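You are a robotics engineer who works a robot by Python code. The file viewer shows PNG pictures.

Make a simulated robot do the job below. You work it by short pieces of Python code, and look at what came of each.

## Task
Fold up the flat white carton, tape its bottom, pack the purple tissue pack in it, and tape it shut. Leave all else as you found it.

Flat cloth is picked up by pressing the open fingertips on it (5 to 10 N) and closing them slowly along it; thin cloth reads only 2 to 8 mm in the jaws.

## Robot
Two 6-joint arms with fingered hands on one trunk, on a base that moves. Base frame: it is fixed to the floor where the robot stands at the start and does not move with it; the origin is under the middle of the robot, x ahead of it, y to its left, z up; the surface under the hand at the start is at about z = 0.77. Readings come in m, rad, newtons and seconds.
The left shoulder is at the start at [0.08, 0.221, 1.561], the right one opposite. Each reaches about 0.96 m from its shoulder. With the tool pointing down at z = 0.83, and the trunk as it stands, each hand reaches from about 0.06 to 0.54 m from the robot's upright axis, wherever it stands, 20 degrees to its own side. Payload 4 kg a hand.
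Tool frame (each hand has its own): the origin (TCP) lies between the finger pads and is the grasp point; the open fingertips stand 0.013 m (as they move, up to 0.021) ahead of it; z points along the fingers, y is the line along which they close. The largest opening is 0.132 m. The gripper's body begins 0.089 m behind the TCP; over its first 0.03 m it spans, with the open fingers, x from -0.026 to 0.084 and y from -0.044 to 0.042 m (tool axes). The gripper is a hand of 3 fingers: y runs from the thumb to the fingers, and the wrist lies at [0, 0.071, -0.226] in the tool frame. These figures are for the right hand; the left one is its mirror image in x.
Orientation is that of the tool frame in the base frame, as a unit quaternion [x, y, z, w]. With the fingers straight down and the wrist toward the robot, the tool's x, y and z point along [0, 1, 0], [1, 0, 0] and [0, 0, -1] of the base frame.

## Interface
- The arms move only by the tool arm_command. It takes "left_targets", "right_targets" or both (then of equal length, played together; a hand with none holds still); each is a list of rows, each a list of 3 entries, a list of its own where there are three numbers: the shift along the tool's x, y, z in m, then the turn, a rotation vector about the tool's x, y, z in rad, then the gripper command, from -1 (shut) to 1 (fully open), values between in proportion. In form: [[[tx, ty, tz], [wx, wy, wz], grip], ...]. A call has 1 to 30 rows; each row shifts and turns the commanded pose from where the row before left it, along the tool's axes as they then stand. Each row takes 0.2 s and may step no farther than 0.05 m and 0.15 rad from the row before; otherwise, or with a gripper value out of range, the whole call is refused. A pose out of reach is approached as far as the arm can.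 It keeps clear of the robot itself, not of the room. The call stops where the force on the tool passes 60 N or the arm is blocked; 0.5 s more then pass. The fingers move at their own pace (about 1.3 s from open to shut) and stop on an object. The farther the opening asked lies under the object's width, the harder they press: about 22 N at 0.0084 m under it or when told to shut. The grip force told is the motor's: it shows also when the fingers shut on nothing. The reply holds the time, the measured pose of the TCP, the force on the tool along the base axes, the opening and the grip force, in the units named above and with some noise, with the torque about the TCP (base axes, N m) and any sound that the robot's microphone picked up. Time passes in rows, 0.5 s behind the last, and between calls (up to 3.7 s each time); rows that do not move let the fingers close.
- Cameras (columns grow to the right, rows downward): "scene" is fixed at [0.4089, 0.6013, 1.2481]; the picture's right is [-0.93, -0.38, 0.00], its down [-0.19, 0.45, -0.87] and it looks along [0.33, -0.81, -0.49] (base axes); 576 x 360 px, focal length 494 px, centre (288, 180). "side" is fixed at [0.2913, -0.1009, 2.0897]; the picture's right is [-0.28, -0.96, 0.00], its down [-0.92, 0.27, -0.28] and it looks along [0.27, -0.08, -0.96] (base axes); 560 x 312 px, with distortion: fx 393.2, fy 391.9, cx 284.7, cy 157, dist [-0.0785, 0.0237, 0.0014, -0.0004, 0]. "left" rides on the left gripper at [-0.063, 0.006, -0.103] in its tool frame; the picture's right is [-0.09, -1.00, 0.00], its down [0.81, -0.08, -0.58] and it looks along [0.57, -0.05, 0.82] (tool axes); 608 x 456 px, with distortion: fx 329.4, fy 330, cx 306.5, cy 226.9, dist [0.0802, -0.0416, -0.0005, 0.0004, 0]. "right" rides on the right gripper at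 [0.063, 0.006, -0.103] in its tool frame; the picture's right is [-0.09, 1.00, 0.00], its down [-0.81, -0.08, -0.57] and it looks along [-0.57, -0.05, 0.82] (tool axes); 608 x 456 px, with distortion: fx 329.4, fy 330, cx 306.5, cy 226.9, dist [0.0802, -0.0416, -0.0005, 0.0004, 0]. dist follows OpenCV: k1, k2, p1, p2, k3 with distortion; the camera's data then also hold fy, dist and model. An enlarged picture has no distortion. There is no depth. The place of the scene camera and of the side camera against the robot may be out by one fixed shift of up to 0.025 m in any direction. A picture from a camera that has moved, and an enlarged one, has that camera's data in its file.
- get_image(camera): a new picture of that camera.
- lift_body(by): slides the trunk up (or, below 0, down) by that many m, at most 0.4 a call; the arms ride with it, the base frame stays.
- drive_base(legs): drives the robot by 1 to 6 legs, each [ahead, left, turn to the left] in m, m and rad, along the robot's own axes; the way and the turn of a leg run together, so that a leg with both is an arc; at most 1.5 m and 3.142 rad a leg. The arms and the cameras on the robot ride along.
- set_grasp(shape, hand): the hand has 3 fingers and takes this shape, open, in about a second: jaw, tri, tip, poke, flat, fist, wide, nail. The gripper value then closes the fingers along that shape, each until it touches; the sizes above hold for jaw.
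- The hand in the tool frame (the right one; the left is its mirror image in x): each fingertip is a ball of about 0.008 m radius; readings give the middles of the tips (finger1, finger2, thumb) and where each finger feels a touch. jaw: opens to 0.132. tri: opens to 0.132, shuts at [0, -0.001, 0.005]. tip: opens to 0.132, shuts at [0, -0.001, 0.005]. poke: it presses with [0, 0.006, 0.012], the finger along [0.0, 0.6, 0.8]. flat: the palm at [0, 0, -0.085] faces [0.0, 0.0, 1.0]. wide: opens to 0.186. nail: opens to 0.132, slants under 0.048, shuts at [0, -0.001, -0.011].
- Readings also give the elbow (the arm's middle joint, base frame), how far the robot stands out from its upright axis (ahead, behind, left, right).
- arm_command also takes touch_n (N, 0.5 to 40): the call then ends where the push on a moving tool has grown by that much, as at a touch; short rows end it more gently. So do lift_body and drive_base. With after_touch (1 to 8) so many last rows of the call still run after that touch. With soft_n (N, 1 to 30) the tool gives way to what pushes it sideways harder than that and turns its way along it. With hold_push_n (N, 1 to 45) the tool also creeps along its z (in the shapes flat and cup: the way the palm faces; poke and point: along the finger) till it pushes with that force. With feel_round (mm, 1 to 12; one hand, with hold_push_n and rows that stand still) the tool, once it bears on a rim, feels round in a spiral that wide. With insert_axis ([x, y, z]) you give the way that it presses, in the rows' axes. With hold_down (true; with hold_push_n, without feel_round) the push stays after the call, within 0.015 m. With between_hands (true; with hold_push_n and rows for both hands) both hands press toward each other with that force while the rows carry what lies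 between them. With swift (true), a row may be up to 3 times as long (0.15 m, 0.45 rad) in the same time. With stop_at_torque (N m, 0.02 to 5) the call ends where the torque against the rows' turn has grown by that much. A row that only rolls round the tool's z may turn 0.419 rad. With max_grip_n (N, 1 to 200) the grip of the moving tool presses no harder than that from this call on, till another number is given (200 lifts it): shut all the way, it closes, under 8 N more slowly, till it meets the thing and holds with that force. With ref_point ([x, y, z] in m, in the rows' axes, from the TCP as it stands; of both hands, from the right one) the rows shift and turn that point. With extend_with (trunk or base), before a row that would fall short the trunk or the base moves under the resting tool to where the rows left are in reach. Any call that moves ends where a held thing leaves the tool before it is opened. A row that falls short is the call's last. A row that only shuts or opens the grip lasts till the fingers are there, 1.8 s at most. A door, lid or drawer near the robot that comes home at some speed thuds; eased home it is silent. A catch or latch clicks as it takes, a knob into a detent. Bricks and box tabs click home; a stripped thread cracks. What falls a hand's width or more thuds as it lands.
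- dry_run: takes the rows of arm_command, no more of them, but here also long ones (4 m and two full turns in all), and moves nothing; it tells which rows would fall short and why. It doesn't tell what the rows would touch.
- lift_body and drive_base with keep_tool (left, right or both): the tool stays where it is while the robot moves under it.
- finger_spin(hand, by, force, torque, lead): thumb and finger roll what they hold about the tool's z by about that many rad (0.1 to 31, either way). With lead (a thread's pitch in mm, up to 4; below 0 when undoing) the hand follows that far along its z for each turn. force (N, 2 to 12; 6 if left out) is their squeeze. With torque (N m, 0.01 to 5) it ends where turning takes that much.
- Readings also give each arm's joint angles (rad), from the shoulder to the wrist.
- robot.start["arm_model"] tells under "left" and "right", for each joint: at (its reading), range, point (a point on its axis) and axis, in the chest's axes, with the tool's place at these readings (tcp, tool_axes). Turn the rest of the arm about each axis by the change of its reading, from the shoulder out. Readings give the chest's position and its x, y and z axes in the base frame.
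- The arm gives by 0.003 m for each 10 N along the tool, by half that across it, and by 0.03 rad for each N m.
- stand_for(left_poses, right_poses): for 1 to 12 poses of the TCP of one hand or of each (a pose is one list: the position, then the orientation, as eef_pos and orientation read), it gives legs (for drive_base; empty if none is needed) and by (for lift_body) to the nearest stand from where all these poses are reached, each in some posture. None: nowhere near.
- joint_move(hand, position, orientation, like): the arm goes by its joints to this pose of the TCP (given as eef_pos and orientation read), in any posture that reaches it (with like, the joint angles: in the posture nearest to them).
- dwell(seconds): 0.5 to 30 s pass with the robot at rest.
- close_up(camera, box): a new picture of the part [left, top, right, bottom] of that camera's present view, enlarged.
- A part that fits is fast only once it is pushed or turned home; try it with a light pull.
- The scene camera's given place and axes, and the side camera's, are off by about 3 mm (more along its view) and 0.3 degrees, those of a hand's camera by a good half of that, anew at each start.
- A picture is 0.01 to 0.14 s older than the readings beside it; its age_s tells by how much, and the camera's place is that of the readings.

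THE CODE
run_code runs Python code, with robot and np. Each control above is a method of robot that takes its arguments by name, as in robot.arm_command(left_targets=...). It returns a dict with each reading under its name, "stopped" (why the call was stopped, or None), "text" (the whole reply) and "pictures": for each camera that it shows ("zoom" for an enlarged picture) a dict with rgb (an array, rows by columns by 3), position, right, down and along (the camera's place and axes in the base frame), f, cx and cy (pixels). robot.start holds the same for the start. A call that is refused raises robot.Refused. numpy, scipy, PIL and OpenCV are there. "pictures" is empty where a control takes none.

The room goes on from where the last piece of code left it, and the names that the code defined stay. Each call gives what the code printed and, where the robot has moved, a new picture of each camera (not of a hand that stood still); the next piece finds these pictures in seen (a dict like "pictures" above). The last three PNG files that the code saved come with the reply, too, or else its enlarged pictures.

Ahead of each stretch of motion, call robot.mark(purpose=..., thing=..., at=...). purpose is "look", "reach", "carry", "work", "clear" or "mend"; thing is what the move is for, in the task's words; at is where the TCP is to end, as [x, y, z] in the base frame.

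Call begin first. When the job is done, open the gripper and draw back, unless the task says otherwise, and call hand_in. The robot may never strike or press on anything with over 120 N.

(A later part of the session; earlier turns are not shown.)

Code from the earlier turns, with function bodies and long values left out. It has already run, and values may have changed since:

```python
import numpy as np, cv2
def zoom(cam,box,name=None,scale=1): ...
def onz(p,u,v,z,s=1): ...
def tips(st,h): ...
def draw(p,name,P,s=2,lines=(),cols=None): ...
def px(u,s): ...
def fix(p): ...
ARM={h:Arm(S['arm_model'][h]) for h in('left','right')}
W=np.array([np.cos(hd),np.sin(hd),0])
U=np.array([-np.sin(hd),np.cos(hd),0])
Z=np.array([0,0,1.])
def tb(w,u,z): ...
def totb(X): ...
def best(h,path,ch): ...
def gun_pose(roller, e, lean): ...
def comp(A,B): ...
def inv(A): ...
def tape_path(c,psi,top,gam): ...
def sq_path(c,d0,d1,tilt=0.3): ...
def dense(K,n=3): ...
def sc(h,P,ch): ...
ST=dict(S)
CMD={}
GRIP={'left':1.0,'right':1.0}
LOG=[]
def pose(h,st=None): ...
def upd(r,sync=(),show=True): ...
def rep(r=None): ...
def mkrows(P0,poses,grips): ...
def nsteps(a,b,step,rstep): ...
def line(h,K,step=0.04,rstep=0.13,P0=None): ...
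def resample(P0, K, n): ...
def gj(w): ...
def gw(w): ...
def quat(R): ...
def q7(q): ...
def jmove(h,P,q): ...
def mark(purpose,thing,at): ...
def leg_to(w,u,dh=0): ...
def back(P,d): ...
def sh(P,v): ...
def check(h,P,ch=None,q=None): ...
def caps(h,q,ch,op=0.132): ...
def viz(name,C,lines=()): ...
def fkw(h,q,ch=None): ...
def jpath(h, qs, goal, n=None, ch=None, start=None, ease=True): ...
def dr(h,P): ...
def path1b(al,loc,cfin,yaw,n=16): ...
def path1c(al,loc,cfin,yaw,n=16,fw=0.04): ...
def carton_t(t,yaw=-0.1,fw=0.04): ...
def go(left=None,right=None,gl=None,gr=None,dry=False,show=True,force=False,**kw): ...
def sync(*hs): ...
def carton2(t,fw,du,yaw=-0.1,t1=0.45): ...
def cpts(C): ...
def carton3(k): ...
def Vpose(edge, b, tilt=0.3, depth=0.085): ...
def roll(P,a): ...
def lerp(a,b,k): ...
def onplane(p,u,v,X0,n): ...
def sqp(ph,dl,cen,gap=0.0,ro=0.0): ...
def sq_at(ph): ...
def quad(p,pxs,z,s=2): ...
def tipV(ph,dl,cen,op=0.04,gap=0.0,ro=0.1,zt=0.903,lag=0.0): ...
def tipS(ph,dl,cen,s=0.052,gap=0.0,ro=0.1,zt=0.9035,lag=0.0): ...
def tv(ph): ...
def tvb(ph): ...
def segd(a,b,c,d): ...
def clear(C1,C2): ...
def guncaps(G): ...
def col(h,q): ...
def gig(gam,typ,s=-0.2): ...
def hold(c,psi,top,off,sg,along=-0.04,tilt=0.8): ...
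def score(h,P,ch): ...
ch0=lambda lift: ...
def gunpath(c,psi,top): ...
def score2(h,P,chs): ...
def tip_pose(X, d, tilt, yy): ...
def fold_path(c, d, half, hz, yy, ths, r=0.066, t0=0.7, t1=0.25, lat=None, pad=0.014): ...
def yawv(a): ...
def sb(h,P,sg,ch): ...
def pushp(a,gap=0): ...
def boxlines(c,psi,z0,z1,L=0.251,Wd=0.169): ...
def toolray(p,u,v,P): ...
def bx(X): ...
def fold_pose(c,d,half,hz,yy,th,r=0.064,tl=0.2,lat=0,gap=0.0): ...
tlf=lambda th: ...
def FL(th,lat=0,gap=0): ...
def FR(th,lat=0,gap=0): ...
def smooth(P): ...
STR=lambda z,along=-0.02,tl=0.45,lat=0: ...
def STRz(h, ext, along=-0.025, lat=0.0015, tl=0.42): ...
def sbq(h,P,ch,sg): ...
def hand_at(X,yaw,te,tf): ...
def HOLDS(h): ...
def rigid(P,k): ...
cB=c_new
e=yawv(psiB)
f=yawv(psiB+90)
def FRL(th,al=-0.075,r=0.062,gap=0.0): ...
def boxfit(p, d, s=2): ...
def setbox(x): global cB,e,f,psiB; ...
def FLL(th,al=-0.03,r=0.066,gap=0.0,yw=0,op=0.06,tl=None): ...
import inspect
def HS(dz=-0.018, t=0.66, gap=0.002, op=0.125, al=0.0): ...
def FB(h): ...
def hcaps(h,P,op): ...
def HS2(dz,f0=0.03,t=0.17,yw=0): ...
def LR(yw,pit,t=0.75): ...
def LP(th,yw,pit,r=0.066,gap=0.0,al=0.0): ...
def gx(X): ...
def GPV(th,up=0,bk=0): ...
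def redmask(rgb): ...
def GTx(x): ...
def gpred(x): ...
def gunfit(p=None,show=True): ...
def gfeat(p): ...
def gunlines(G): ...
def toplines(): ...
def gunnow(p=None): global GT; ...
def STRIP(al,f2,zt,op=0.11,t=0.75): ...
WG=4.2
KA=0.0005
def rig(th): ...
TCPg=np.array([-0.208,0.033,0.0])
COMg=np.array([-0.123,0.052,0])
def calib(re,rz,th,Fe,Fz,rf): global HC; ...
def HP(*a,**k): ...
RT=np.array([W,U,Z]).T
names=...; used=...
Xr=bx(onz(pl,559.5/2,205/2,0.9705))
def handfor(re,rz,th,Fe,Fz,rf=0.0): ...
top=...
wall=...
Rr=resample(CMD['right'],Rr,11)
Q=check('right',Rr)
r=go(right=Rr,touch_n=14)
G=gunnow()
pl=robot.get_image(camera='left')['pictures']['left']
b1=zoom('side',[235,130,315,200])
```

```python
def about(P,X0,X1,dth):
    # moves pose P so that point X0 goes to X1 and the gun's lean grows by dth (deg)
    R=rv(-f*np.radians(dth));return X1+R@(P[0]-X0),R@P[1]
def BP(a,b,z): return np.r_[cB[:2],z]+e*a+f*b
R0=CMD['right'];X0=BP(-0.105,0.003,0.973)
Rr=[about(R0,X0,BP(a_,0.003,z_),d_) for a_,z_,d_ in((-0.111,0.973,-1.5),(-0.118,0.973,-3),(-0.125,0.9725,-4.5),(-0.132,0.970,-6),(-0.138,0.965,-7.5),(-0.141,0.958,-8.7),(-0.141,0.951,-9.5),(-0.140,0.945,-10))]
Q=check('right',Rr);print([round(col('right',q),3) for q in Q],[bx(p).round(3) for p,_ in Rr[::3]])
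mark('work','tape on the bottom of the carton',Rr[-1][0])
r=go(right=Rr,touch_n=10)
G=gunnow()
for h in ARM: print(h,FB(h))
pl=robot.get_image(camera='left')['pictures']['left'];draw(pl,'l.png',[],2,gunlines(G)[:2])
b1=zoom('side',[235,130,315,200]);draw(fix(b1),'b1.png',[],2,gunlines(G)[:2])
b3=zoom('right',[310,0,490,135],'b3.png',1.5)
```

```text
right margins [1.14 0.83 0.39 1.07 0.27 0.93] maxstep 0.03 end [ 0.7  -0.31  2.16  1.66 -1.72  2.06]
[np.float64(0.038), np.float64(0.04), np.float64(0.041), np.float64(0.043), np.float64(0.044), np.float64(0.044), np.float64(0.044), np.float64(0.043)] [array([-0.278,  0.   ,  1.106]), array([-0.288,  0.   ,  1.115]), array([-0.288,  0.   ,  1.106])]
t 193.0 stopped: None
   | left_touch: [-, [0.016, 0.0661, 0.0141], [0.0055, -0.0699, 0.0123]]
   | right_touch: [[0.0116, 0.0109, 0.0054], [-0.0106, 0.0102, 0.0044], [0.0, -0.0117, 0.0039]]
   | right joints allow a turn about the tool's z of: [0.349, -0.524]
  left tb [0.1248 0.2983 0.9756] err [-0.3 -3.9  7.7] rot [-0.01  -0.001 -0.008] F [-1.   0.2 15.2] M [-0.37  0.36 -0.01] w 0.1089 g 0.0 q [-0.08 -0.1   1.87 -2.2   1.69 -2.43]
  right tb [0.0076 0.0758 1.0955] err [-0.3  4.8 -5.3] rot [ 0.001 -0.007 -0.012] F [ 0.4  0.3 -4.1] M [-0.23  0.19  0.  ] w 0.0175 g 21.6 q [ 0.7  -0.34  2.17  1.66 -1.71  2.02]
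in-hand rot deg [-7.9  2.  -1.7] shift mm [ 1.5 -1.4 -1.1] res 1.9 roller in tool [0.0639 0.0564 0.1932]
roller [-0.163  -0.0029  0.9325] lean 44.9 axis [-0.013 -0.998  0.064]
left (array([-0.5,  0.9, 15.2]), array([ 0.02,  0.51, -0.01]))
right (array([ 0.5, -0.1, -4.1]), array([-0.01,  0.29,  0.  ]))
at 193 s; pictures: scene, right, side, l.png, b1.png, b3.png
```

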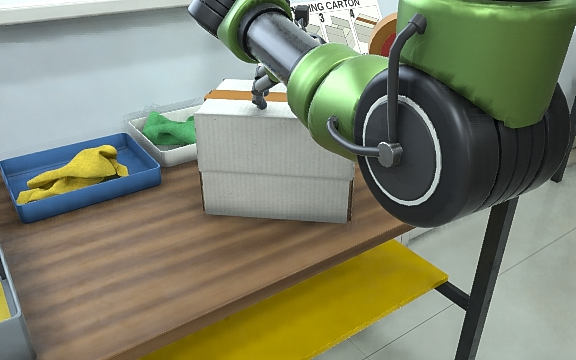

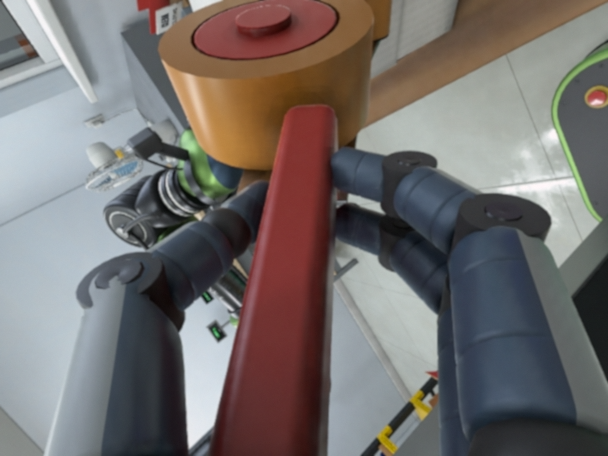

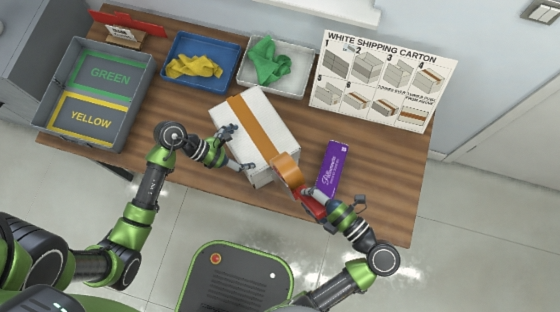

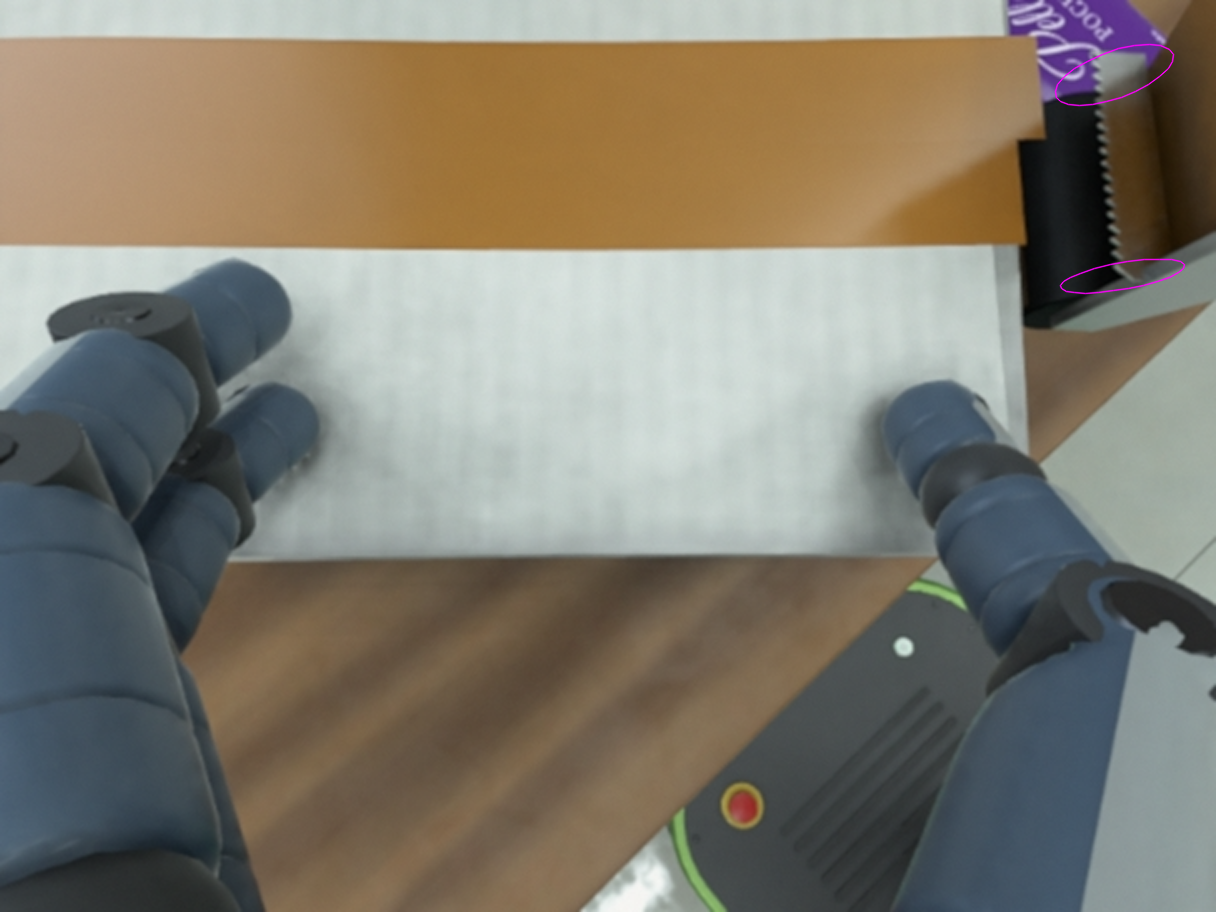

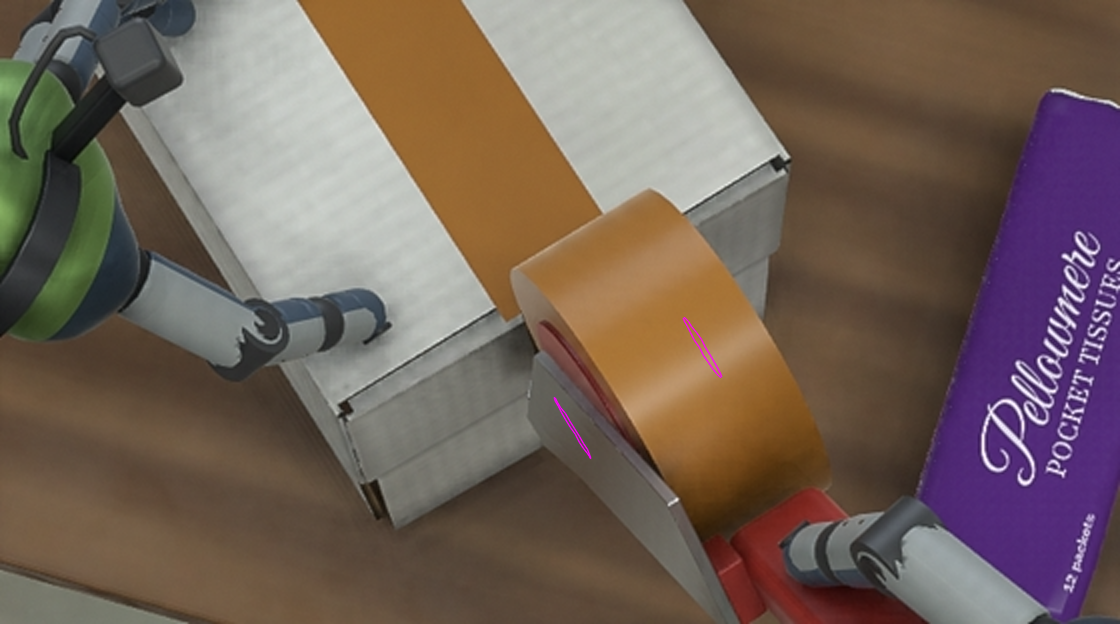

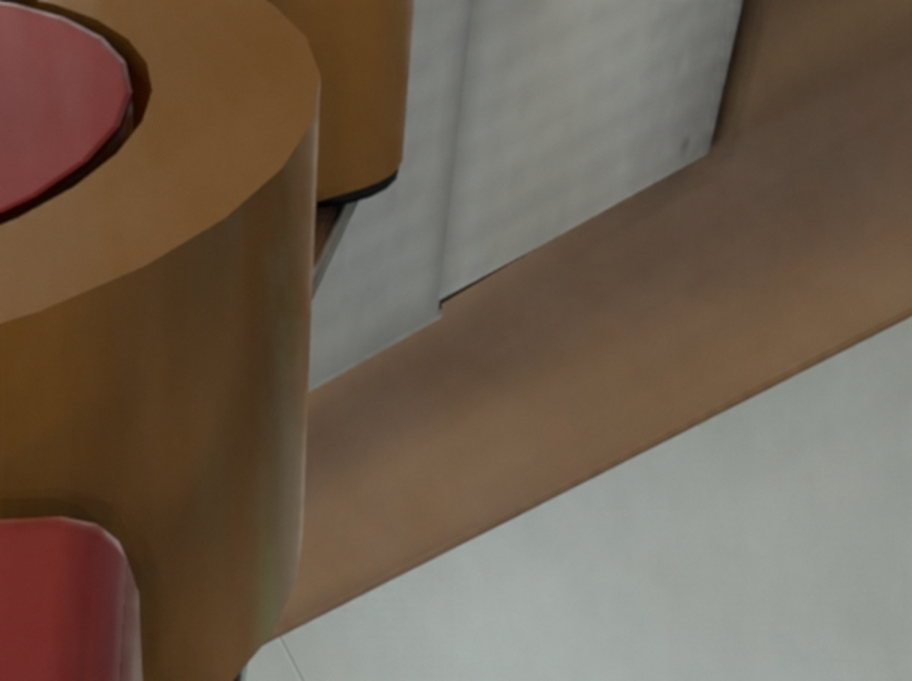

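```python
def onf(p,u,v,ff): return bx(onplane(p,u,v,BP(0,ff,0),f))
l1=zoom('left',[480,0,608,200],'l1.png',1.5)
for ff in(0.0,0.003,0.006):
    print(ff,'blade near',onf(pl,1119/2,272/2,ff+0.025).round(4),'far',onf(pl,1097/2,55/2,ff-0.025).round(4),'roller far end top',onf(pl,1070/2,95/2,ff-0.026).round(4),'plate nose',onf(pl,1055/2,329/2,ff+0.03).round(4))
fb=fix(b1)
print('plate corners (side)',[onf(fb,px(u,2),px(v,2),0.033).round(3) for u,v in((539,353),(528,412),(668,505))])
```

```text
0.0 blade near [-0.1572  0.025   0.938 ] far [-0.1508 -0.025   0.9463] roller far end top [-0.1549 -0.026   0.9309] plate nose [-0.159   0.03    0.9117]
0.003 blade near [-0.1517  0.028   0.945 ] far [-0.1479 -0.022   0.9501] roller far end top [-0.1519 -0.023   0.9351] plate nose [-0.153   0.033   0.9206]
0.006 blade near [-0.1462  0.031   0.9521] far [-0.1449 -0.019   0.9539] roller far end top [-0.1488 -0.02    0.9392] plate nose [-0.1469  0.036   0.9295]
plate corners (side) [array([-0.164,  0.033,  1.057]), array([-0.151,  0.033,  0.933]), array([-0.236,  0.033,  1.122])]
at 193 s; pictures: l1.png
```

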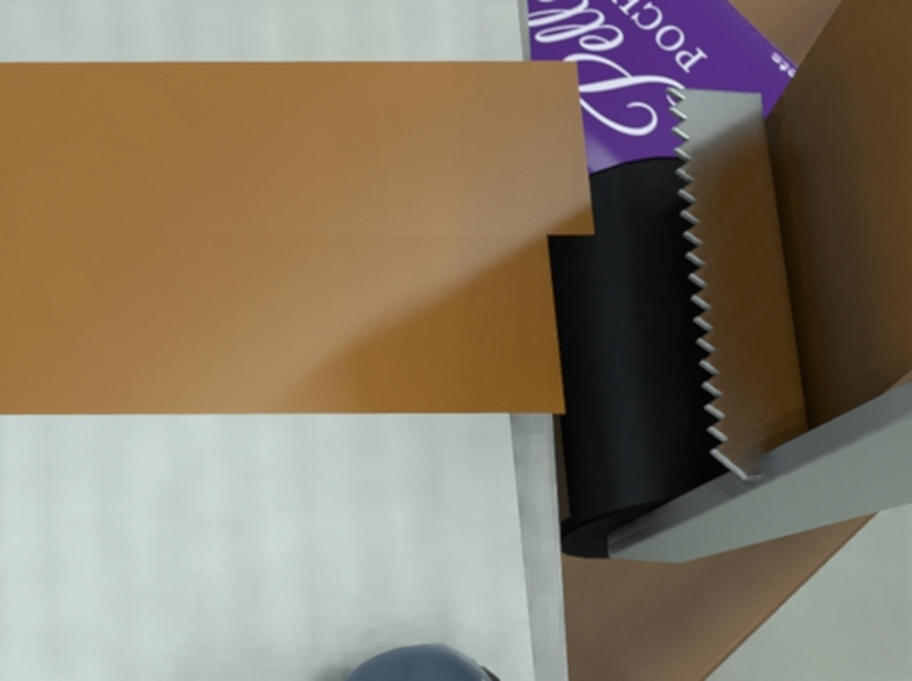

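```python
R0=CMD['right'];X0=BP(-0.160,0.005,0.929)
Rr=[about(R0,X0,BP(a_,0.004,z_),d_) for a_,z_,d_ in((-0.152,0.935,2.5),(-0.144,0.940,4.8),(-0.137,0.943,6.5),(-0.131,0.947,8),(-0.126,0.951,9.3),(-0.121,0.955,10.5))]
Q=check('right',Rr);print([round(col('right',q),3) for q in Q],[bx(p).round(3) for p,_ in Rr[::2]])
mark('work','tape on the bottom of the carton',Rr[-1][0])
r=go(right=Rr+[Rr[-1]]*2,touch_n=7)
G=gunnow()
for h in ARM: print(h,FB(h))
l1=zoom('left',[480,0,608,200],'l1.png',1.5)
b1=zoom('side',[235,130,315,200]);draw(fix(b1),'b1.png',[],2,gunlines(G)[:2])
b3=zoom('right',[310,0,490,135],'b3.png',1.5)
```

```text
right margins [1.15 0.83 0.43 1.04 0.28 0.97] maxstep 0.04 end [ 0.7  -0.32  2.05  1.83 -1.71  1.93]
[np.float64(0.042), np.float64(0.041), np.float64(0.04), np.float64(0.039), np.float64(0.038), np.float64(0.038)] [array([-0.285, -0.001,  1.101]), array([-0.281, -0.001,  1.099]), array([-0.278, -0.001,  1.1  ])]
t 194.9 stopped: stopped in row 7 (right hand): the force on the tool changed by as much as was asked; the commanded pose now lies on the row's line, as far along as the tool got
   | left_touch: [-, [0.0171, 0.0675, 0.0128], [0.0053, -0.0711, 0.0122]]
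   | right_touch: [[0.0119, 0.0125, 0.0053], [-0.0108, 0.0108, 0.0046], [0.0, -0.0109, 0.0025]]
   | right joints allow a turn about the tool's z of: [0.349, -0.524]
   | heard: rip
   | stopped in row 7 (right hand): the force on the tool changed by as much as was asked; the commanded pose now lies on the row's line, as far along as the tool got
  left tb [0.1257 0.2995 0.9739] err [ 0.6 -2.7  6. ] rot [-0.012 -0.001 -0.008] F [ 0.2 -0.7  2.4] M [-0.05  0.05 -0.02] w 0.1103 g 0.5 q [-0.08 -0.09  1.87 -2.2   1.7  -2.43]
  right tb [0.0135 0.0789 1.0953] err [0. 0. 0.] rot [0. 0. 0.] F [-0.8 -0.3 -3.5] M [-0.39  0.35  0.04] w 0.0187 g 21.9 q [ 0.71 -0.34  2.09  1.78 -1.71  1.93]
in-hand rot deg [-13.    6.5  -3.7] shift mm [ 2.1 -2.1  1.2] res 0.7 roller in tool [0.0798 0.072  0.1824]
roller [-0.1499 -0.0225  0.9383] lean 48.1 axis [-0.045 -0.987  0.156]
left (array([-0.4, -0.6,  2.4]), array([ 0.01,  0.07, -0.02]))
right (array([-0.7,  0.4, -3.5]), array([0.  , 0.52, 0.04]))
at 195 s; pictures: scene, right, side, l1.png, b1.png, b3.png
```

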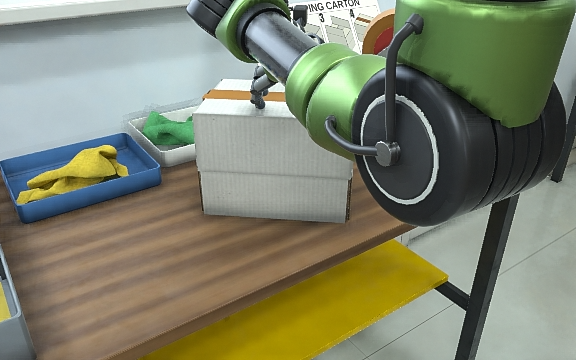

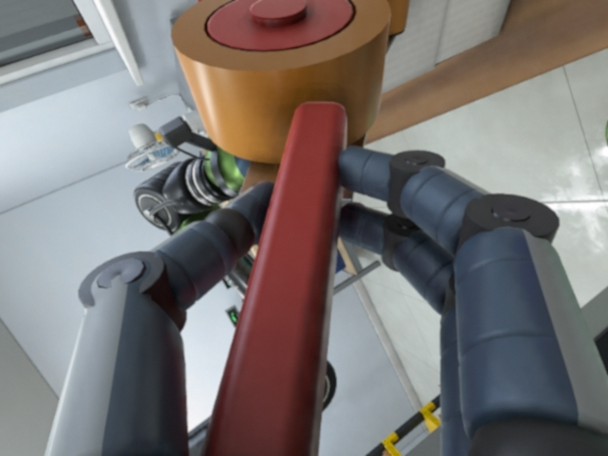

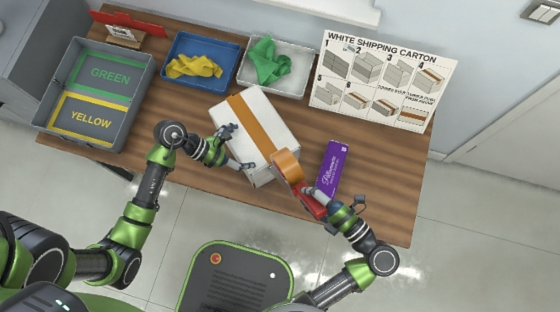

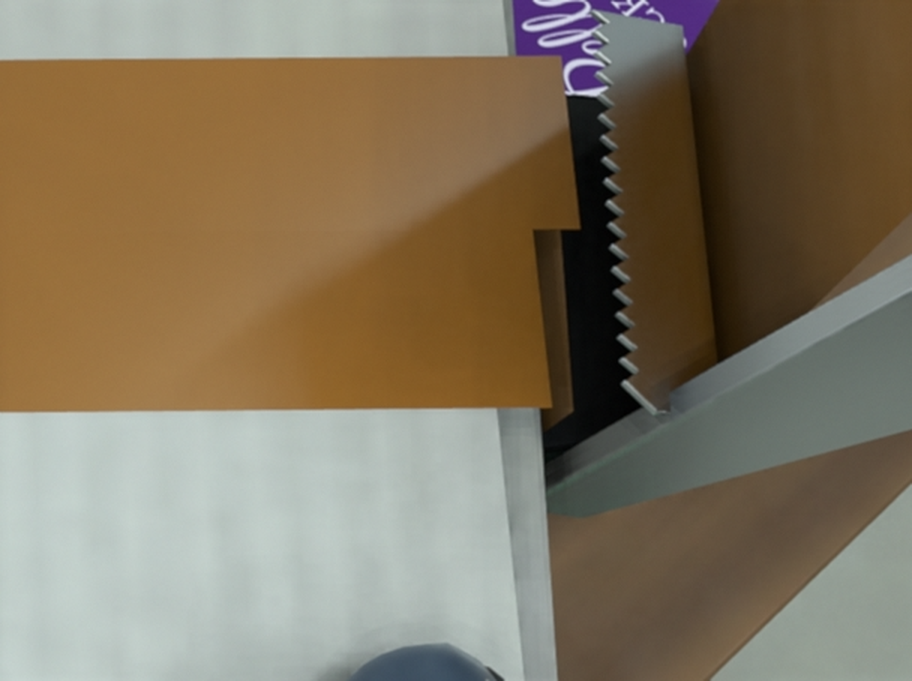

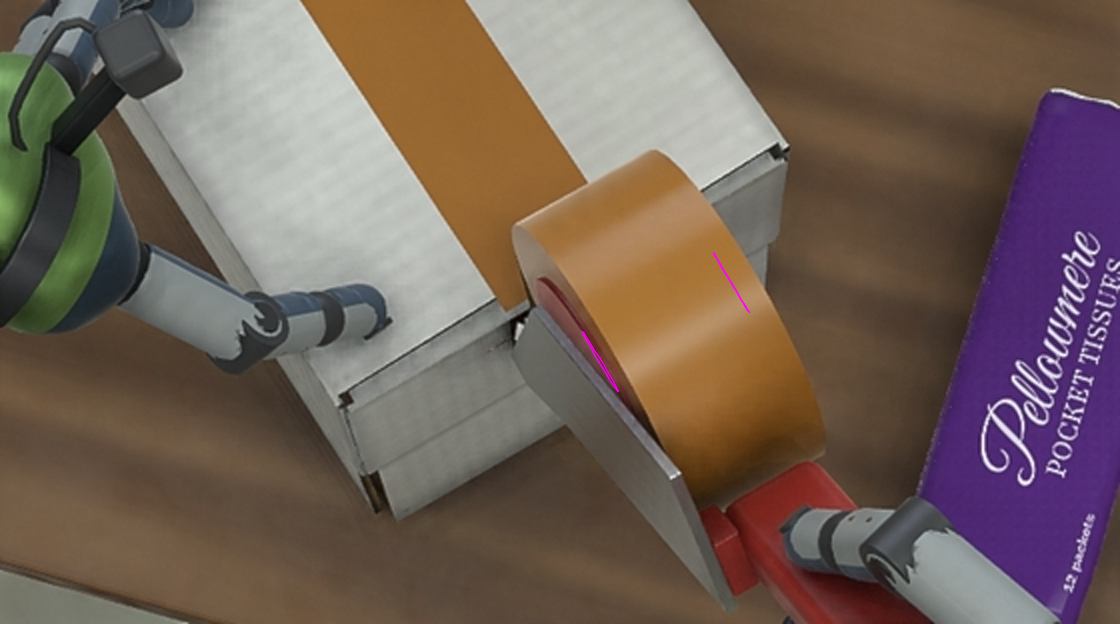

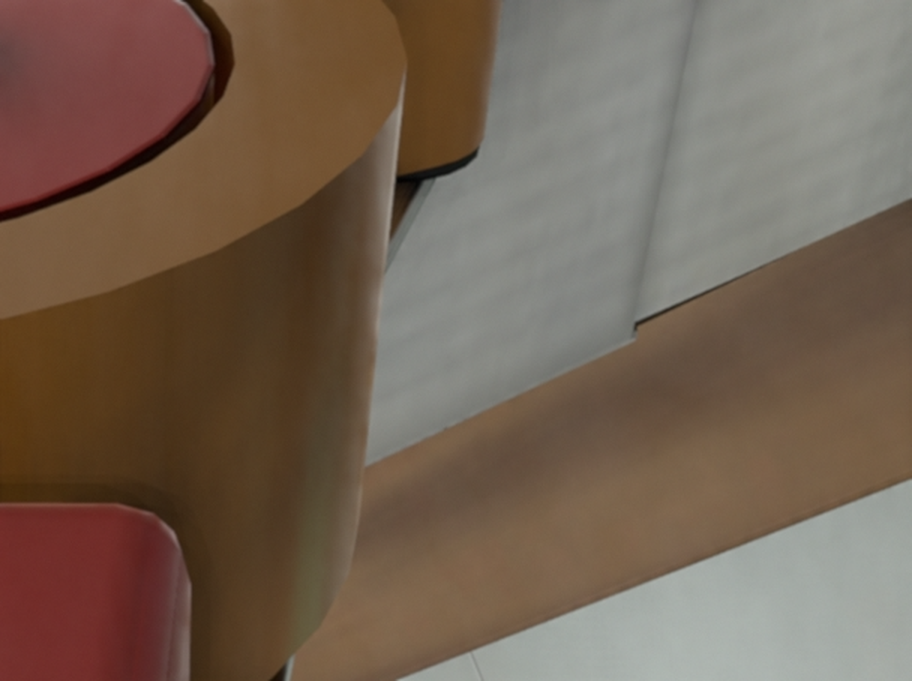

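```python
import re,json
def aims():
    t=robot.dry_run(left_targets=[[[0,0,0],[0,0,0],GRIP['left']]],right_targets=[[[0,0,0],[0,0,0],GRIP['right']]])['text'];out={}
    for h in ARM:
        m=re.search(h+r' fingertips at the last pose.*?: (\[\[.*?\]\])',t);Tt=np.array(json.loads(m.group(1)));out[h]=(Tt-tips(ST,h)).mean(0)
    return out
am=aims()
for h in ARM: print(h,'aim - measured',(np.array([e,f,Z])@am[h]).round(4),'aim',bx(pose(h)[0]+am[h]).round(4),'myCMD',bx(CMD[h][0]).round(4))
print('wanted',bx(Rr[-1][0]).round(4),np.degrees(lg(Rr[-1][1]@pose('right')[1].T)@np.array([e,f,Z]).T).round(1))
```

```text
left aim - measured [-0.0006  0.0007  0.0008] aim [-0.0373  0.0651  0.9747] myCMD [-0.0351  0.0666  0.9679]
right aim - measured [-0.0005  0.0015  0.0002] aim [-0.2765  0.003   1.0955] myCMD [-0.276   0.0014  1.0953]
wanted [-0.2759 -0.0007  1.101 ] [ 0.3 -2.8  0.7]
at 195 s; pictures: scene, side
```

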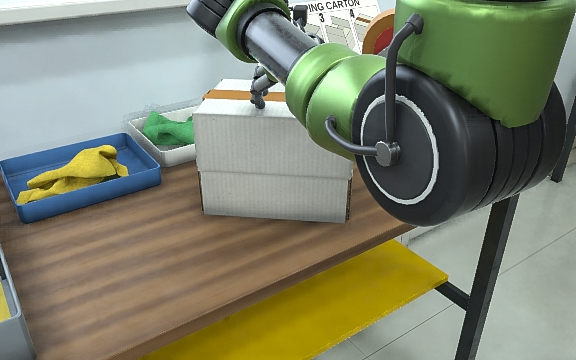

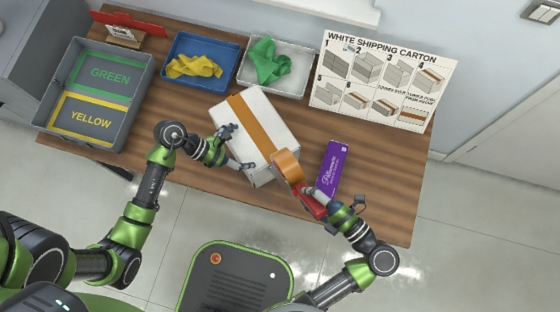

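```python
sync('left','right')
L0=CMD['left'];R0=CMD['right']
L=[sh(L0,-Z*0.004),sh(L0,-Z*0.0075)]
def rr(de,dz_,a_): return R0[0]+e*de+Z*dz_,rv(-f*np.radians(a_))@R0[1]
Rr=[rr(0,0,0),rr(0.001,0,1.2),rr(0.002,-0.001,2.4),rr(0.003,-0.003,3.4),rr(0.004,-0.008,3.8),rr(0.004,-0.014,3.8)]
check('right',Rr)
mark('work','tape on the bottom of the carton',Rr[-1][0])
r=go(left=L,right=Rr)
G=gunnow()
for h in ARM: print(h,FB(h))
l1=zoom('left',[480,0,608,200],'l1.png',1.5)
b1=zoom('side',[235,130,315,200],'b1.png',2)
b3=zoom('right',[310,0,490,135],'b3.png',1.5)
```

```text
right margins [1.17 0.82 0.49 1.03 0.3  1.07] maxstep 0.02 end [ 0.69 -0.33  1.99  1.83 -1.71  1.84]
t 196.4 stopped: None
   | left_touch: [-, [0.0159, 0.0689, 0.0128], [0.0048, -0.0696, 0.0113]]
   | right_touch: [[0.0117, 0.0128, 0.0044], [-0.0103, 0.011, 0.005], [0.0, -0.011, 0.0023]]
   | left joints allow a turn about the tool's z of: [0.698, -1.92]
   | right joints allow a turn about the tool's z of: [0.349, -0.524]
  left tb [0.1254 0.2999 0.9739] err [-0.3  0.4  7.5] rot [-0.01  -0.004 -0.003] F [ 0.4  2.6 16.7] M [-0.23  0.21 -0.11] w 0.1083 g 0.2 q [-0.07 -0.09  1.86 -2.19  1.69 -2.44]
  right tb [0.0136 0.082  1.0818] err [-2.6  0.1  0.5] rot [-0.015  0.008  0.001] F [-3.3 -3.2 -3.1] M [-0.66  0.63  0.04] w 0.019 g 22.3 q [ 0.71 -0.34  2.01  1.82 -1.72  1.85]
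in-hand rot deg [-20.5  13.7  -9.1] shift mm [ 0.6 -2.8  2.8] res 1.8 roller in tool [0.1062 0.0858 0.1595]
roller [-0.1593 -0.0508  0.9257] lean 46.2 axis [-0.066 -0.941  0.331]
left (array([ 2.2,  1.5, 16.7]), array([ 0.01,  0.31, -0.11]))
right (array([-4.6,  0.4, -3.1]), array([0.03, 0.92, 0.04]))
at 196 s; pictures: scene, right, side, l1.png, b1.png, b3.png
```

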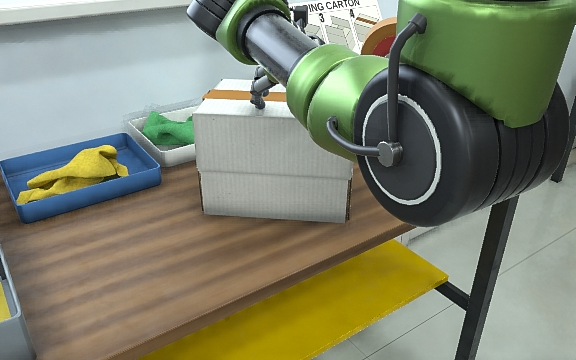

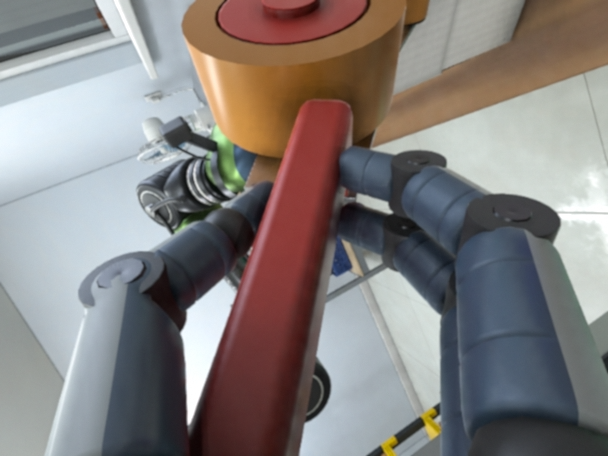

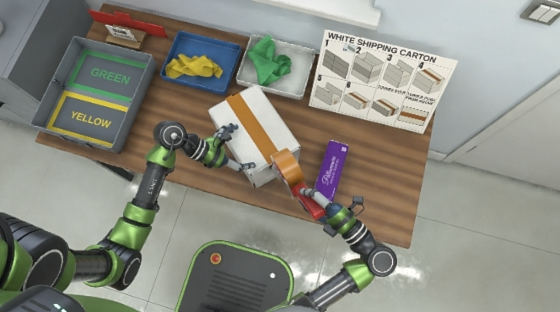

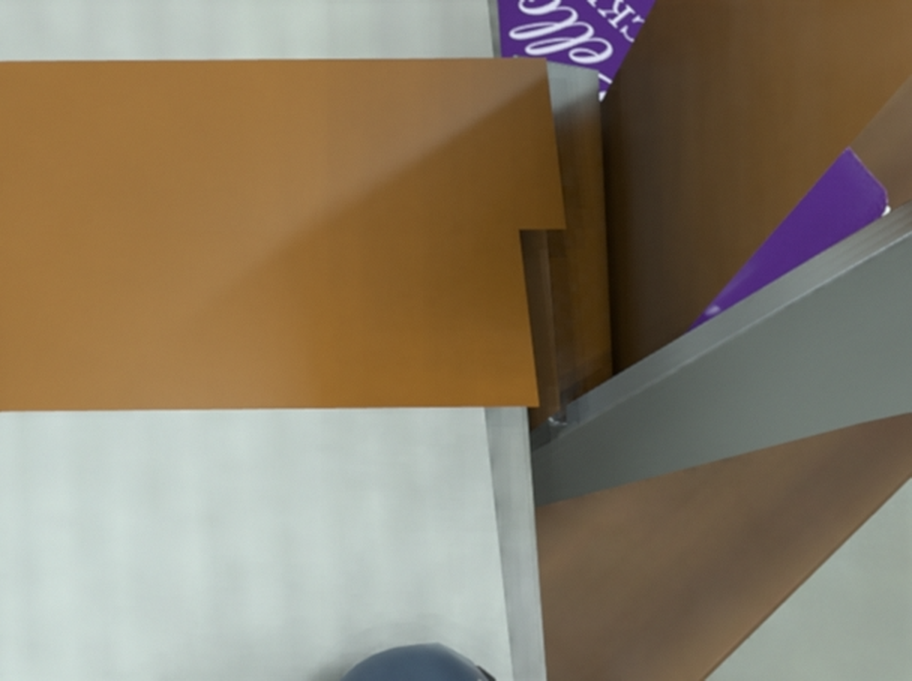

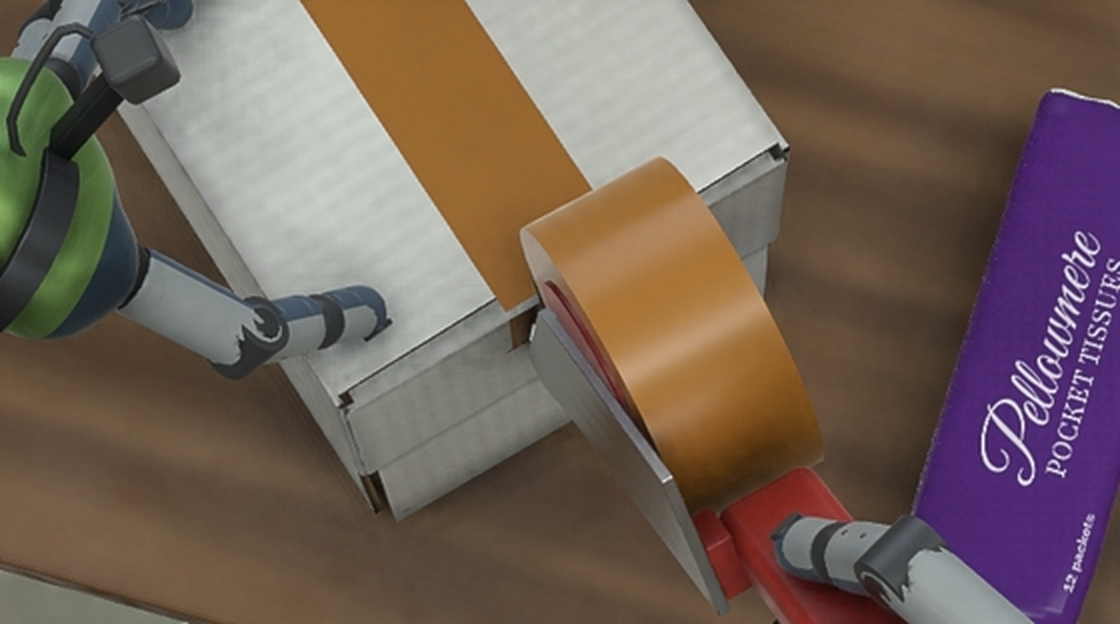

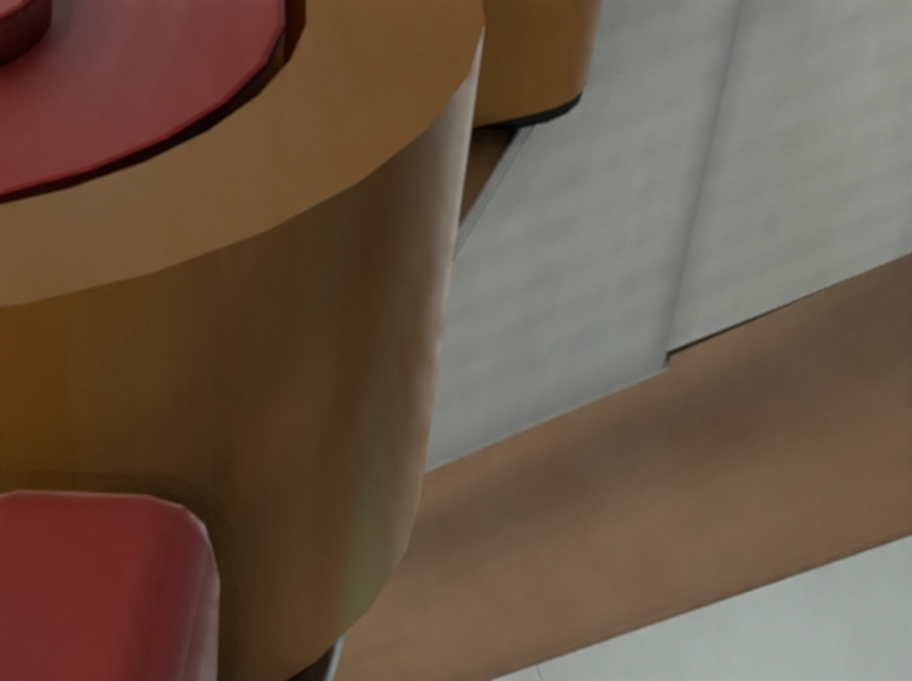

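```python
b4=zoom('side',[255,155,295,185],'b4.png',2)
def onwall(p,u,v,ee=-0.122): return bx(onplane(p,u,v,BP(ee,0,0),e))
fb=fix(b1)
for nm,(u,v) in {'wall top N':(345,410),'wall bot N':(362,475),'tape top':(510,316),'tape bot':(513,350)}.items(): print(nm,onwall(fb,px(u,2),px(v,2),-0.1215).round(4))
print(LOG[-1])
```

```text
wall top N [-0.1215  0.0861  0.9515]
wall bot N [-0.1215  0.088   0.8566]
tape top [-0.1215  0.0217  0.9441]
tape bot [-0.1215  0.0224  0.8998]
clock: 196.4
left_eef_pos: [0.6626, -0.0653, 0.9739]
left_orientation: [0.594, 0.712, -0.215, 0.306]
left_contact_force: [1.7, 2.0, 16.7]
left_moment: [-0.08, 0.3, -0.11]
left_gripper_width: 0.1083
left_finger_force: 0.2
left_shape: wide
left_fingertips: [[-0.0121, 0.0615, 0.0056], [0.0121, 0.0634, 0.0049], [0.0002, -0.0624, 0.0038]]
left_touch: [-, [0.0159, 0.0689, 0.0128], [0.0048, -0.0696, 0.0113]]
left_joint angles: [-0.073, -0.094, 0.0, 1.859, -2.19, 1.689, -2.443]
left_elbow: [0.4157, 0.3047, 1.1109]
right_eef_pos: [0.4514, -0.1893, 1.0818]
right_orientation: [0.713, -0.464, 0.214, -0.48]
right_contact_force: [-4.5, -0.9, -3.1]
right_moment: [-0.22, 0.89, 0.04]
right_gripper_width: 0.019
right_finger_force: 22.3
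right_shape: wide
right_fingertips: [[0.0119, 0.0174, 0.0034], [-0.0122, 0.0163, 0.0039], [0.0, -0.0162, 0.0035]]
right_touch: [[0.0117, 0.0128, 0.0044], [-0.0103, 0.011, 0.005], [0.0, -0.011, 0.0023]]
right_joint angles: [0.707, -0.344, 0.0, 2.012, 1.819, -1.721, 1.852]
right_elbow: [0.1527, 0.022, 1.1209]
left joints allow a turn about the tool's z of: [0.698, -1.92]
right joints allow a turn about the tool's z of: [0.349, -0.524]
trunk travel left (down, up): [-0.742, 0.098]
robot x, y, heading: [0.2294, 0.1657, -0.566]
stands out: [0.556, 0.29, 0.297, 0.444]
chest position: [0.2271, 0.1633, 1.4904]
chest axes: [[0.8425, -0.5387, 0.0], [0.5387, 0.8425, 0.0005], [-0.0003, -0.0004, 1.0]]
at 196 s; pictures: b4.png
```

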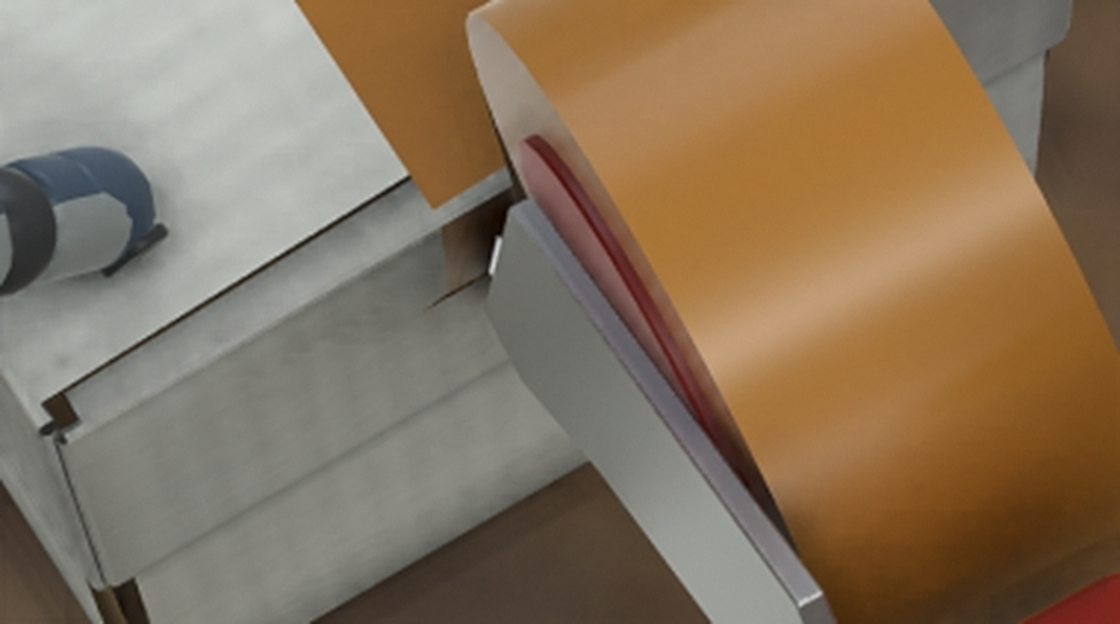

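```python
for ff in(0.026,0.030): print('roller rim',onf(b3,px(575,1.5),px(102,1.5),ff).round(4))
print('wall crease corner',onwall(b3,px(667,1.5),px(352,1.5),-0.1215).round(4))
f4=fix(b4)
pts={k:onf(f4,px(u,2),px(v,2),0.031) for k,(u,v) in {'plate +b corner':(511,209),'plate top +b':(799,604),'nose1':(488,300),'nose2':(519,378)}.items()}
for k in pts: print(k,pts[k].round(3))
print('hand lean',np.degrees(np.arctan2(-pose('right')[1][:,1]@Z,-pose('right')[1][:,1]@e)).round(1),bx(pose('right')[0]).round(4))
pr=seen['right'];print(gfeat(pr))
```

```text
roller rim [-0.1357  0.026   0.9014]
roller rim [-0.1279  0.03    0.8937]
wall crease corner [-0.1215  0.0857  0.8546]
plate +b corner [-0.164  0.031  1.098]
plate top +b [-0.231  0.031  1.125]
nose1 [-0.154  0.031  1.02 ]
nose2 [-0.16   0.031  1.   ]
hand lean 62.1 [-0.2737  0.0035  1.0818]
[217.     367.      45.     289.1429 344.1429 204.8571 285.8571  99.    ]
at 196 s; pictures: none, as the robot has not moved
```

```python
R0=CMD['right'];X0=BP(-0.134,0.002,0.913)
Rr=[about(R0,X0,X0+e*a_+Z*z_,d_) for a_,z_,d_ in((0,-0.001,2),(0.001,-0.003,4),(0.002,-0.006,5.5),(0.003,-0.010,6.5),(0.003,-0.014,7),(0.003,-0.017,7))]
Q=check('right',Rr);print([round(col('right',q),3) for q in Q])
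mark('work','tape on the bottom of the carton',Rr[-1][0])
r=go(right=Rr)
for h in ARM: print(h,FB(h))
b4=zoom('side',[255,155,295,185],'b4.png',2)
b3=zoom('right',[310,0,490,135],'b3.png',1.5)
```

```text
right margins [1.1  0.82 0.62 0.94 0.18 1.2 ] maxstep 0.05 end [ 0.76 -0.31  1.79  1.92 -1.83  1.69]
[np.float64(0.032), np.float64(0.033), np.float64(0.035), np.float64(0.038), np.float64(0.04), np.float64(0.04)]
t 198.0 stopped: None
   | left_touch: [-, [0.0159, 0.0694, 0.0128], [0.0052, -0.0702, 0.0121]]
   | right_touch: [[0.0116, 0.0135, 0.0045], [-0.0109, 0.0114, 0.0051], [-0.0002, -0.0108, 0.003]]
   | right joints allow a turn about the tool's z of: [0.349, -0.175]
   | heard: rip
  left tb [0.1254 0.2999 0.9739] err [-0.3  0.4  7.5] rot [-0.01  -0.004 -0.003] F [ 1.9  1.5 16.6] M [-0.26  0.23 -0.1 ] w 0.1083 g 0.3 q [-0.07 -0.09  1.86 -2.19  1.69 -2.44]
  right tb [0.0028 0.07   1.0461] err [-2.4  0.4 -0.1] rot [-0.006  0.007 -0.002] F [-2.9 -3.3 -3.2] M [-0.62  0.65  0.03] w 0.0191 g 21.6 q [ 0.78 -0.33  1.82  1.91 -1.84  1.7 ]
left (array([ 2.4, -0.4, 16.6]), array([-0.01,  0.34, -0.1 ]))
right (array([-4.4, -0. , -3.2]), array([0.07, 0.9 , 0.03]))
at 198 s; pictures: scene, right, side, b4.png, b3.png
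```

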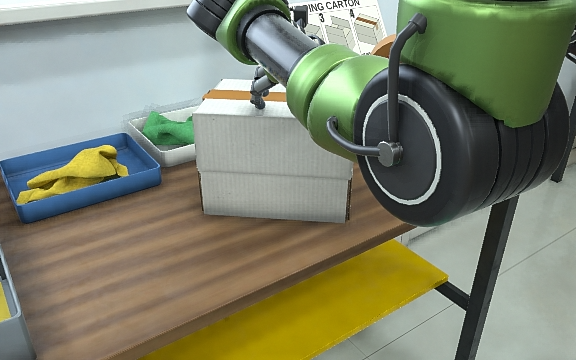

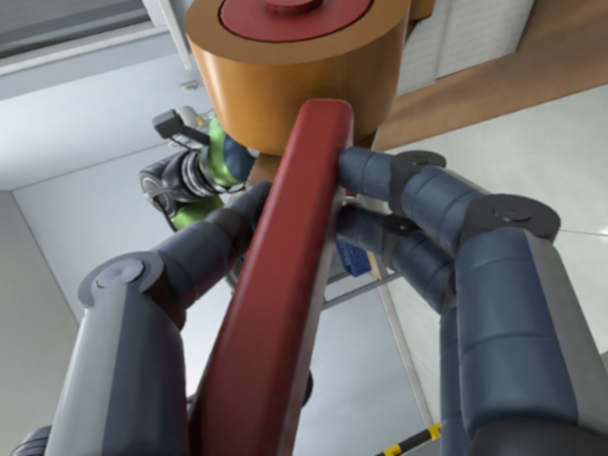

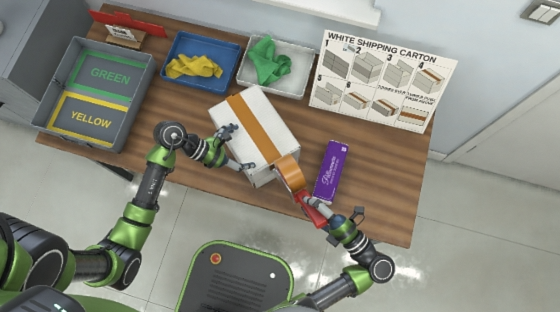

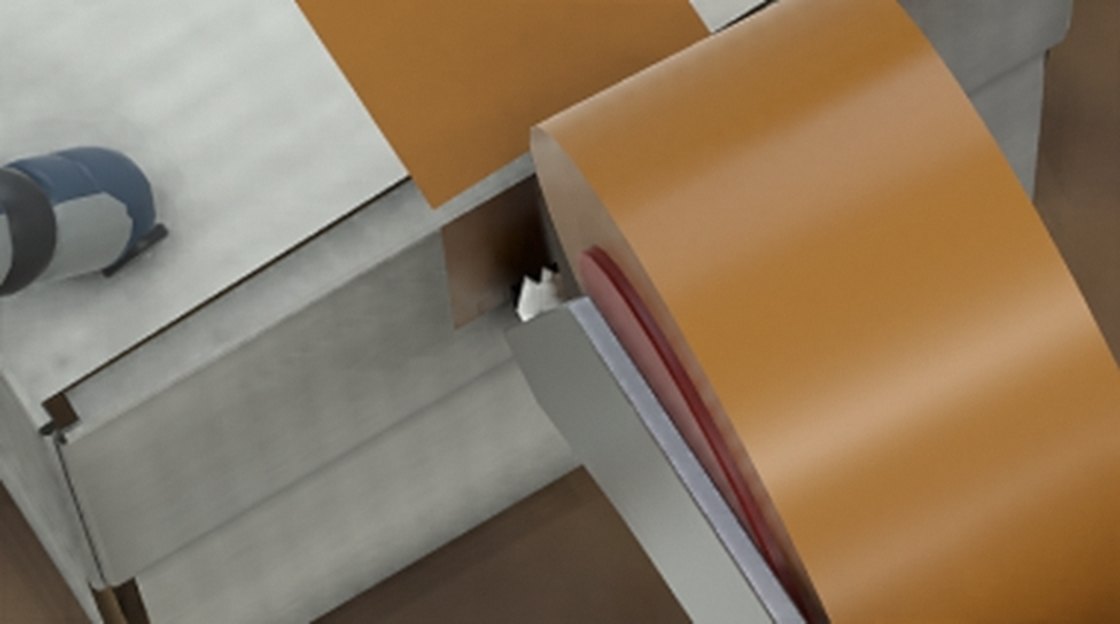

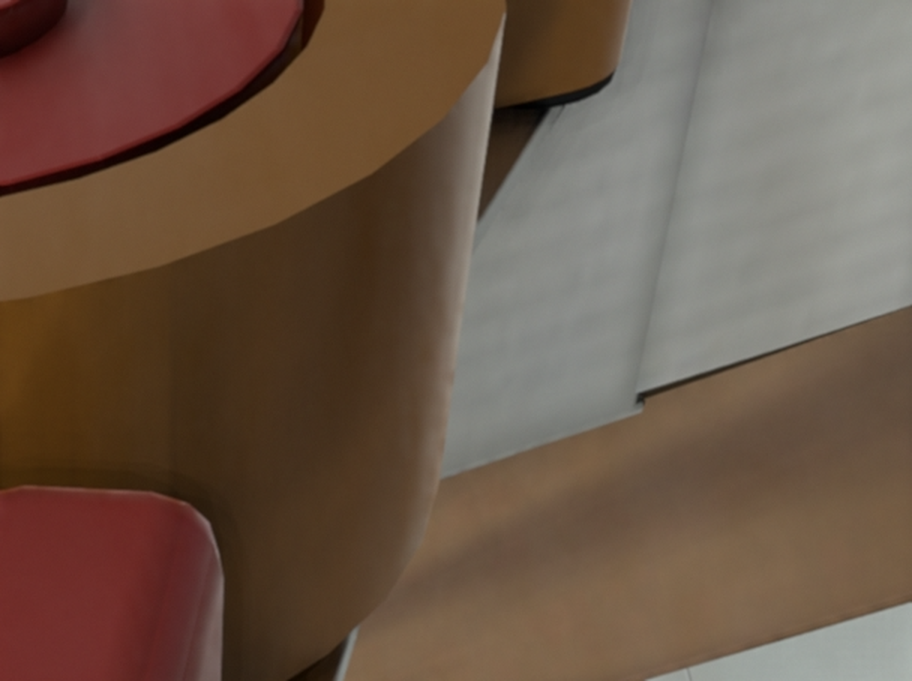

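```python
R0=CMD['right'];X0=BP(-0.134,0.002,0.896)
Rr=[about(R0,X0,X0,-d_) for d_ in(2.5,5,7.5,10,12.5,15,17,19)]
Q=check('right',Rr)
mark('work','tape on the bottom of the carton',Rr[-1][0])
r=go(right=Rr)
for h in ARM: print(h,FB(h))
b4=zoom('side',[250,145,305,190],'b4.png',2)
b3=zoom('right',[310,0,490,135],'b3.png',1.5)
l1=zoom('left',[480,0,608,200],'l1.png',1.5)
```

```text
right margins [1.13 0.82 0.44 0.98 0.23 1.  ] maxstep 0.05 end [ 0.49 -0.3   2.12  1.59 -1.51  2.  ]
t 200.1 stopped: None
   | left_touch: [-, [0.0161, 0.0692, 0.0132], [0.0042, -0.0694, 0.0128]]
   | right_touch: [[0.0113, 0.0137, 0.0047], [-0.0109, 0.0113, 0.0051], [-0.0001, -0.0107, 0.0022]]
   | right joints allow a turn about the tool's z of: [0.524, -0.698]
   | heard: snap
  left tb [0.1252 0.2997 0.9739] err [-0.5  0.2  7.5] rot [-0.012 -0.002 -0.004] F [ 1.   2.2 15.5] M [-0.23  0.21 -0.08] w 0.1083 g 0.6 q [-0.07 -0.09  1.86 -2.19  1.69 -2.44]
  right tb [0.0403 0.1111 1.0882] err [-3.1 -1.3 -0.1] rot [-0.007  0.008  0.003] F [-5.9 -5.3 -1.1] M [-0.74  0.74  0.09] w 0.0191 g 21.5 q [ 0.5  -0.32  2.15  1.58 -1.53  2.02]
left (array([ 2.3,  0.7, 15.5]), array([ 0.01,  0.31, -0.08]))
right (array([-7.9,  0.9, -1.1]), array([0.06, 1.04, 0.09]))
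at 200 s; pictures: scene, right, side, b4.png, b3.png, l1.png
```

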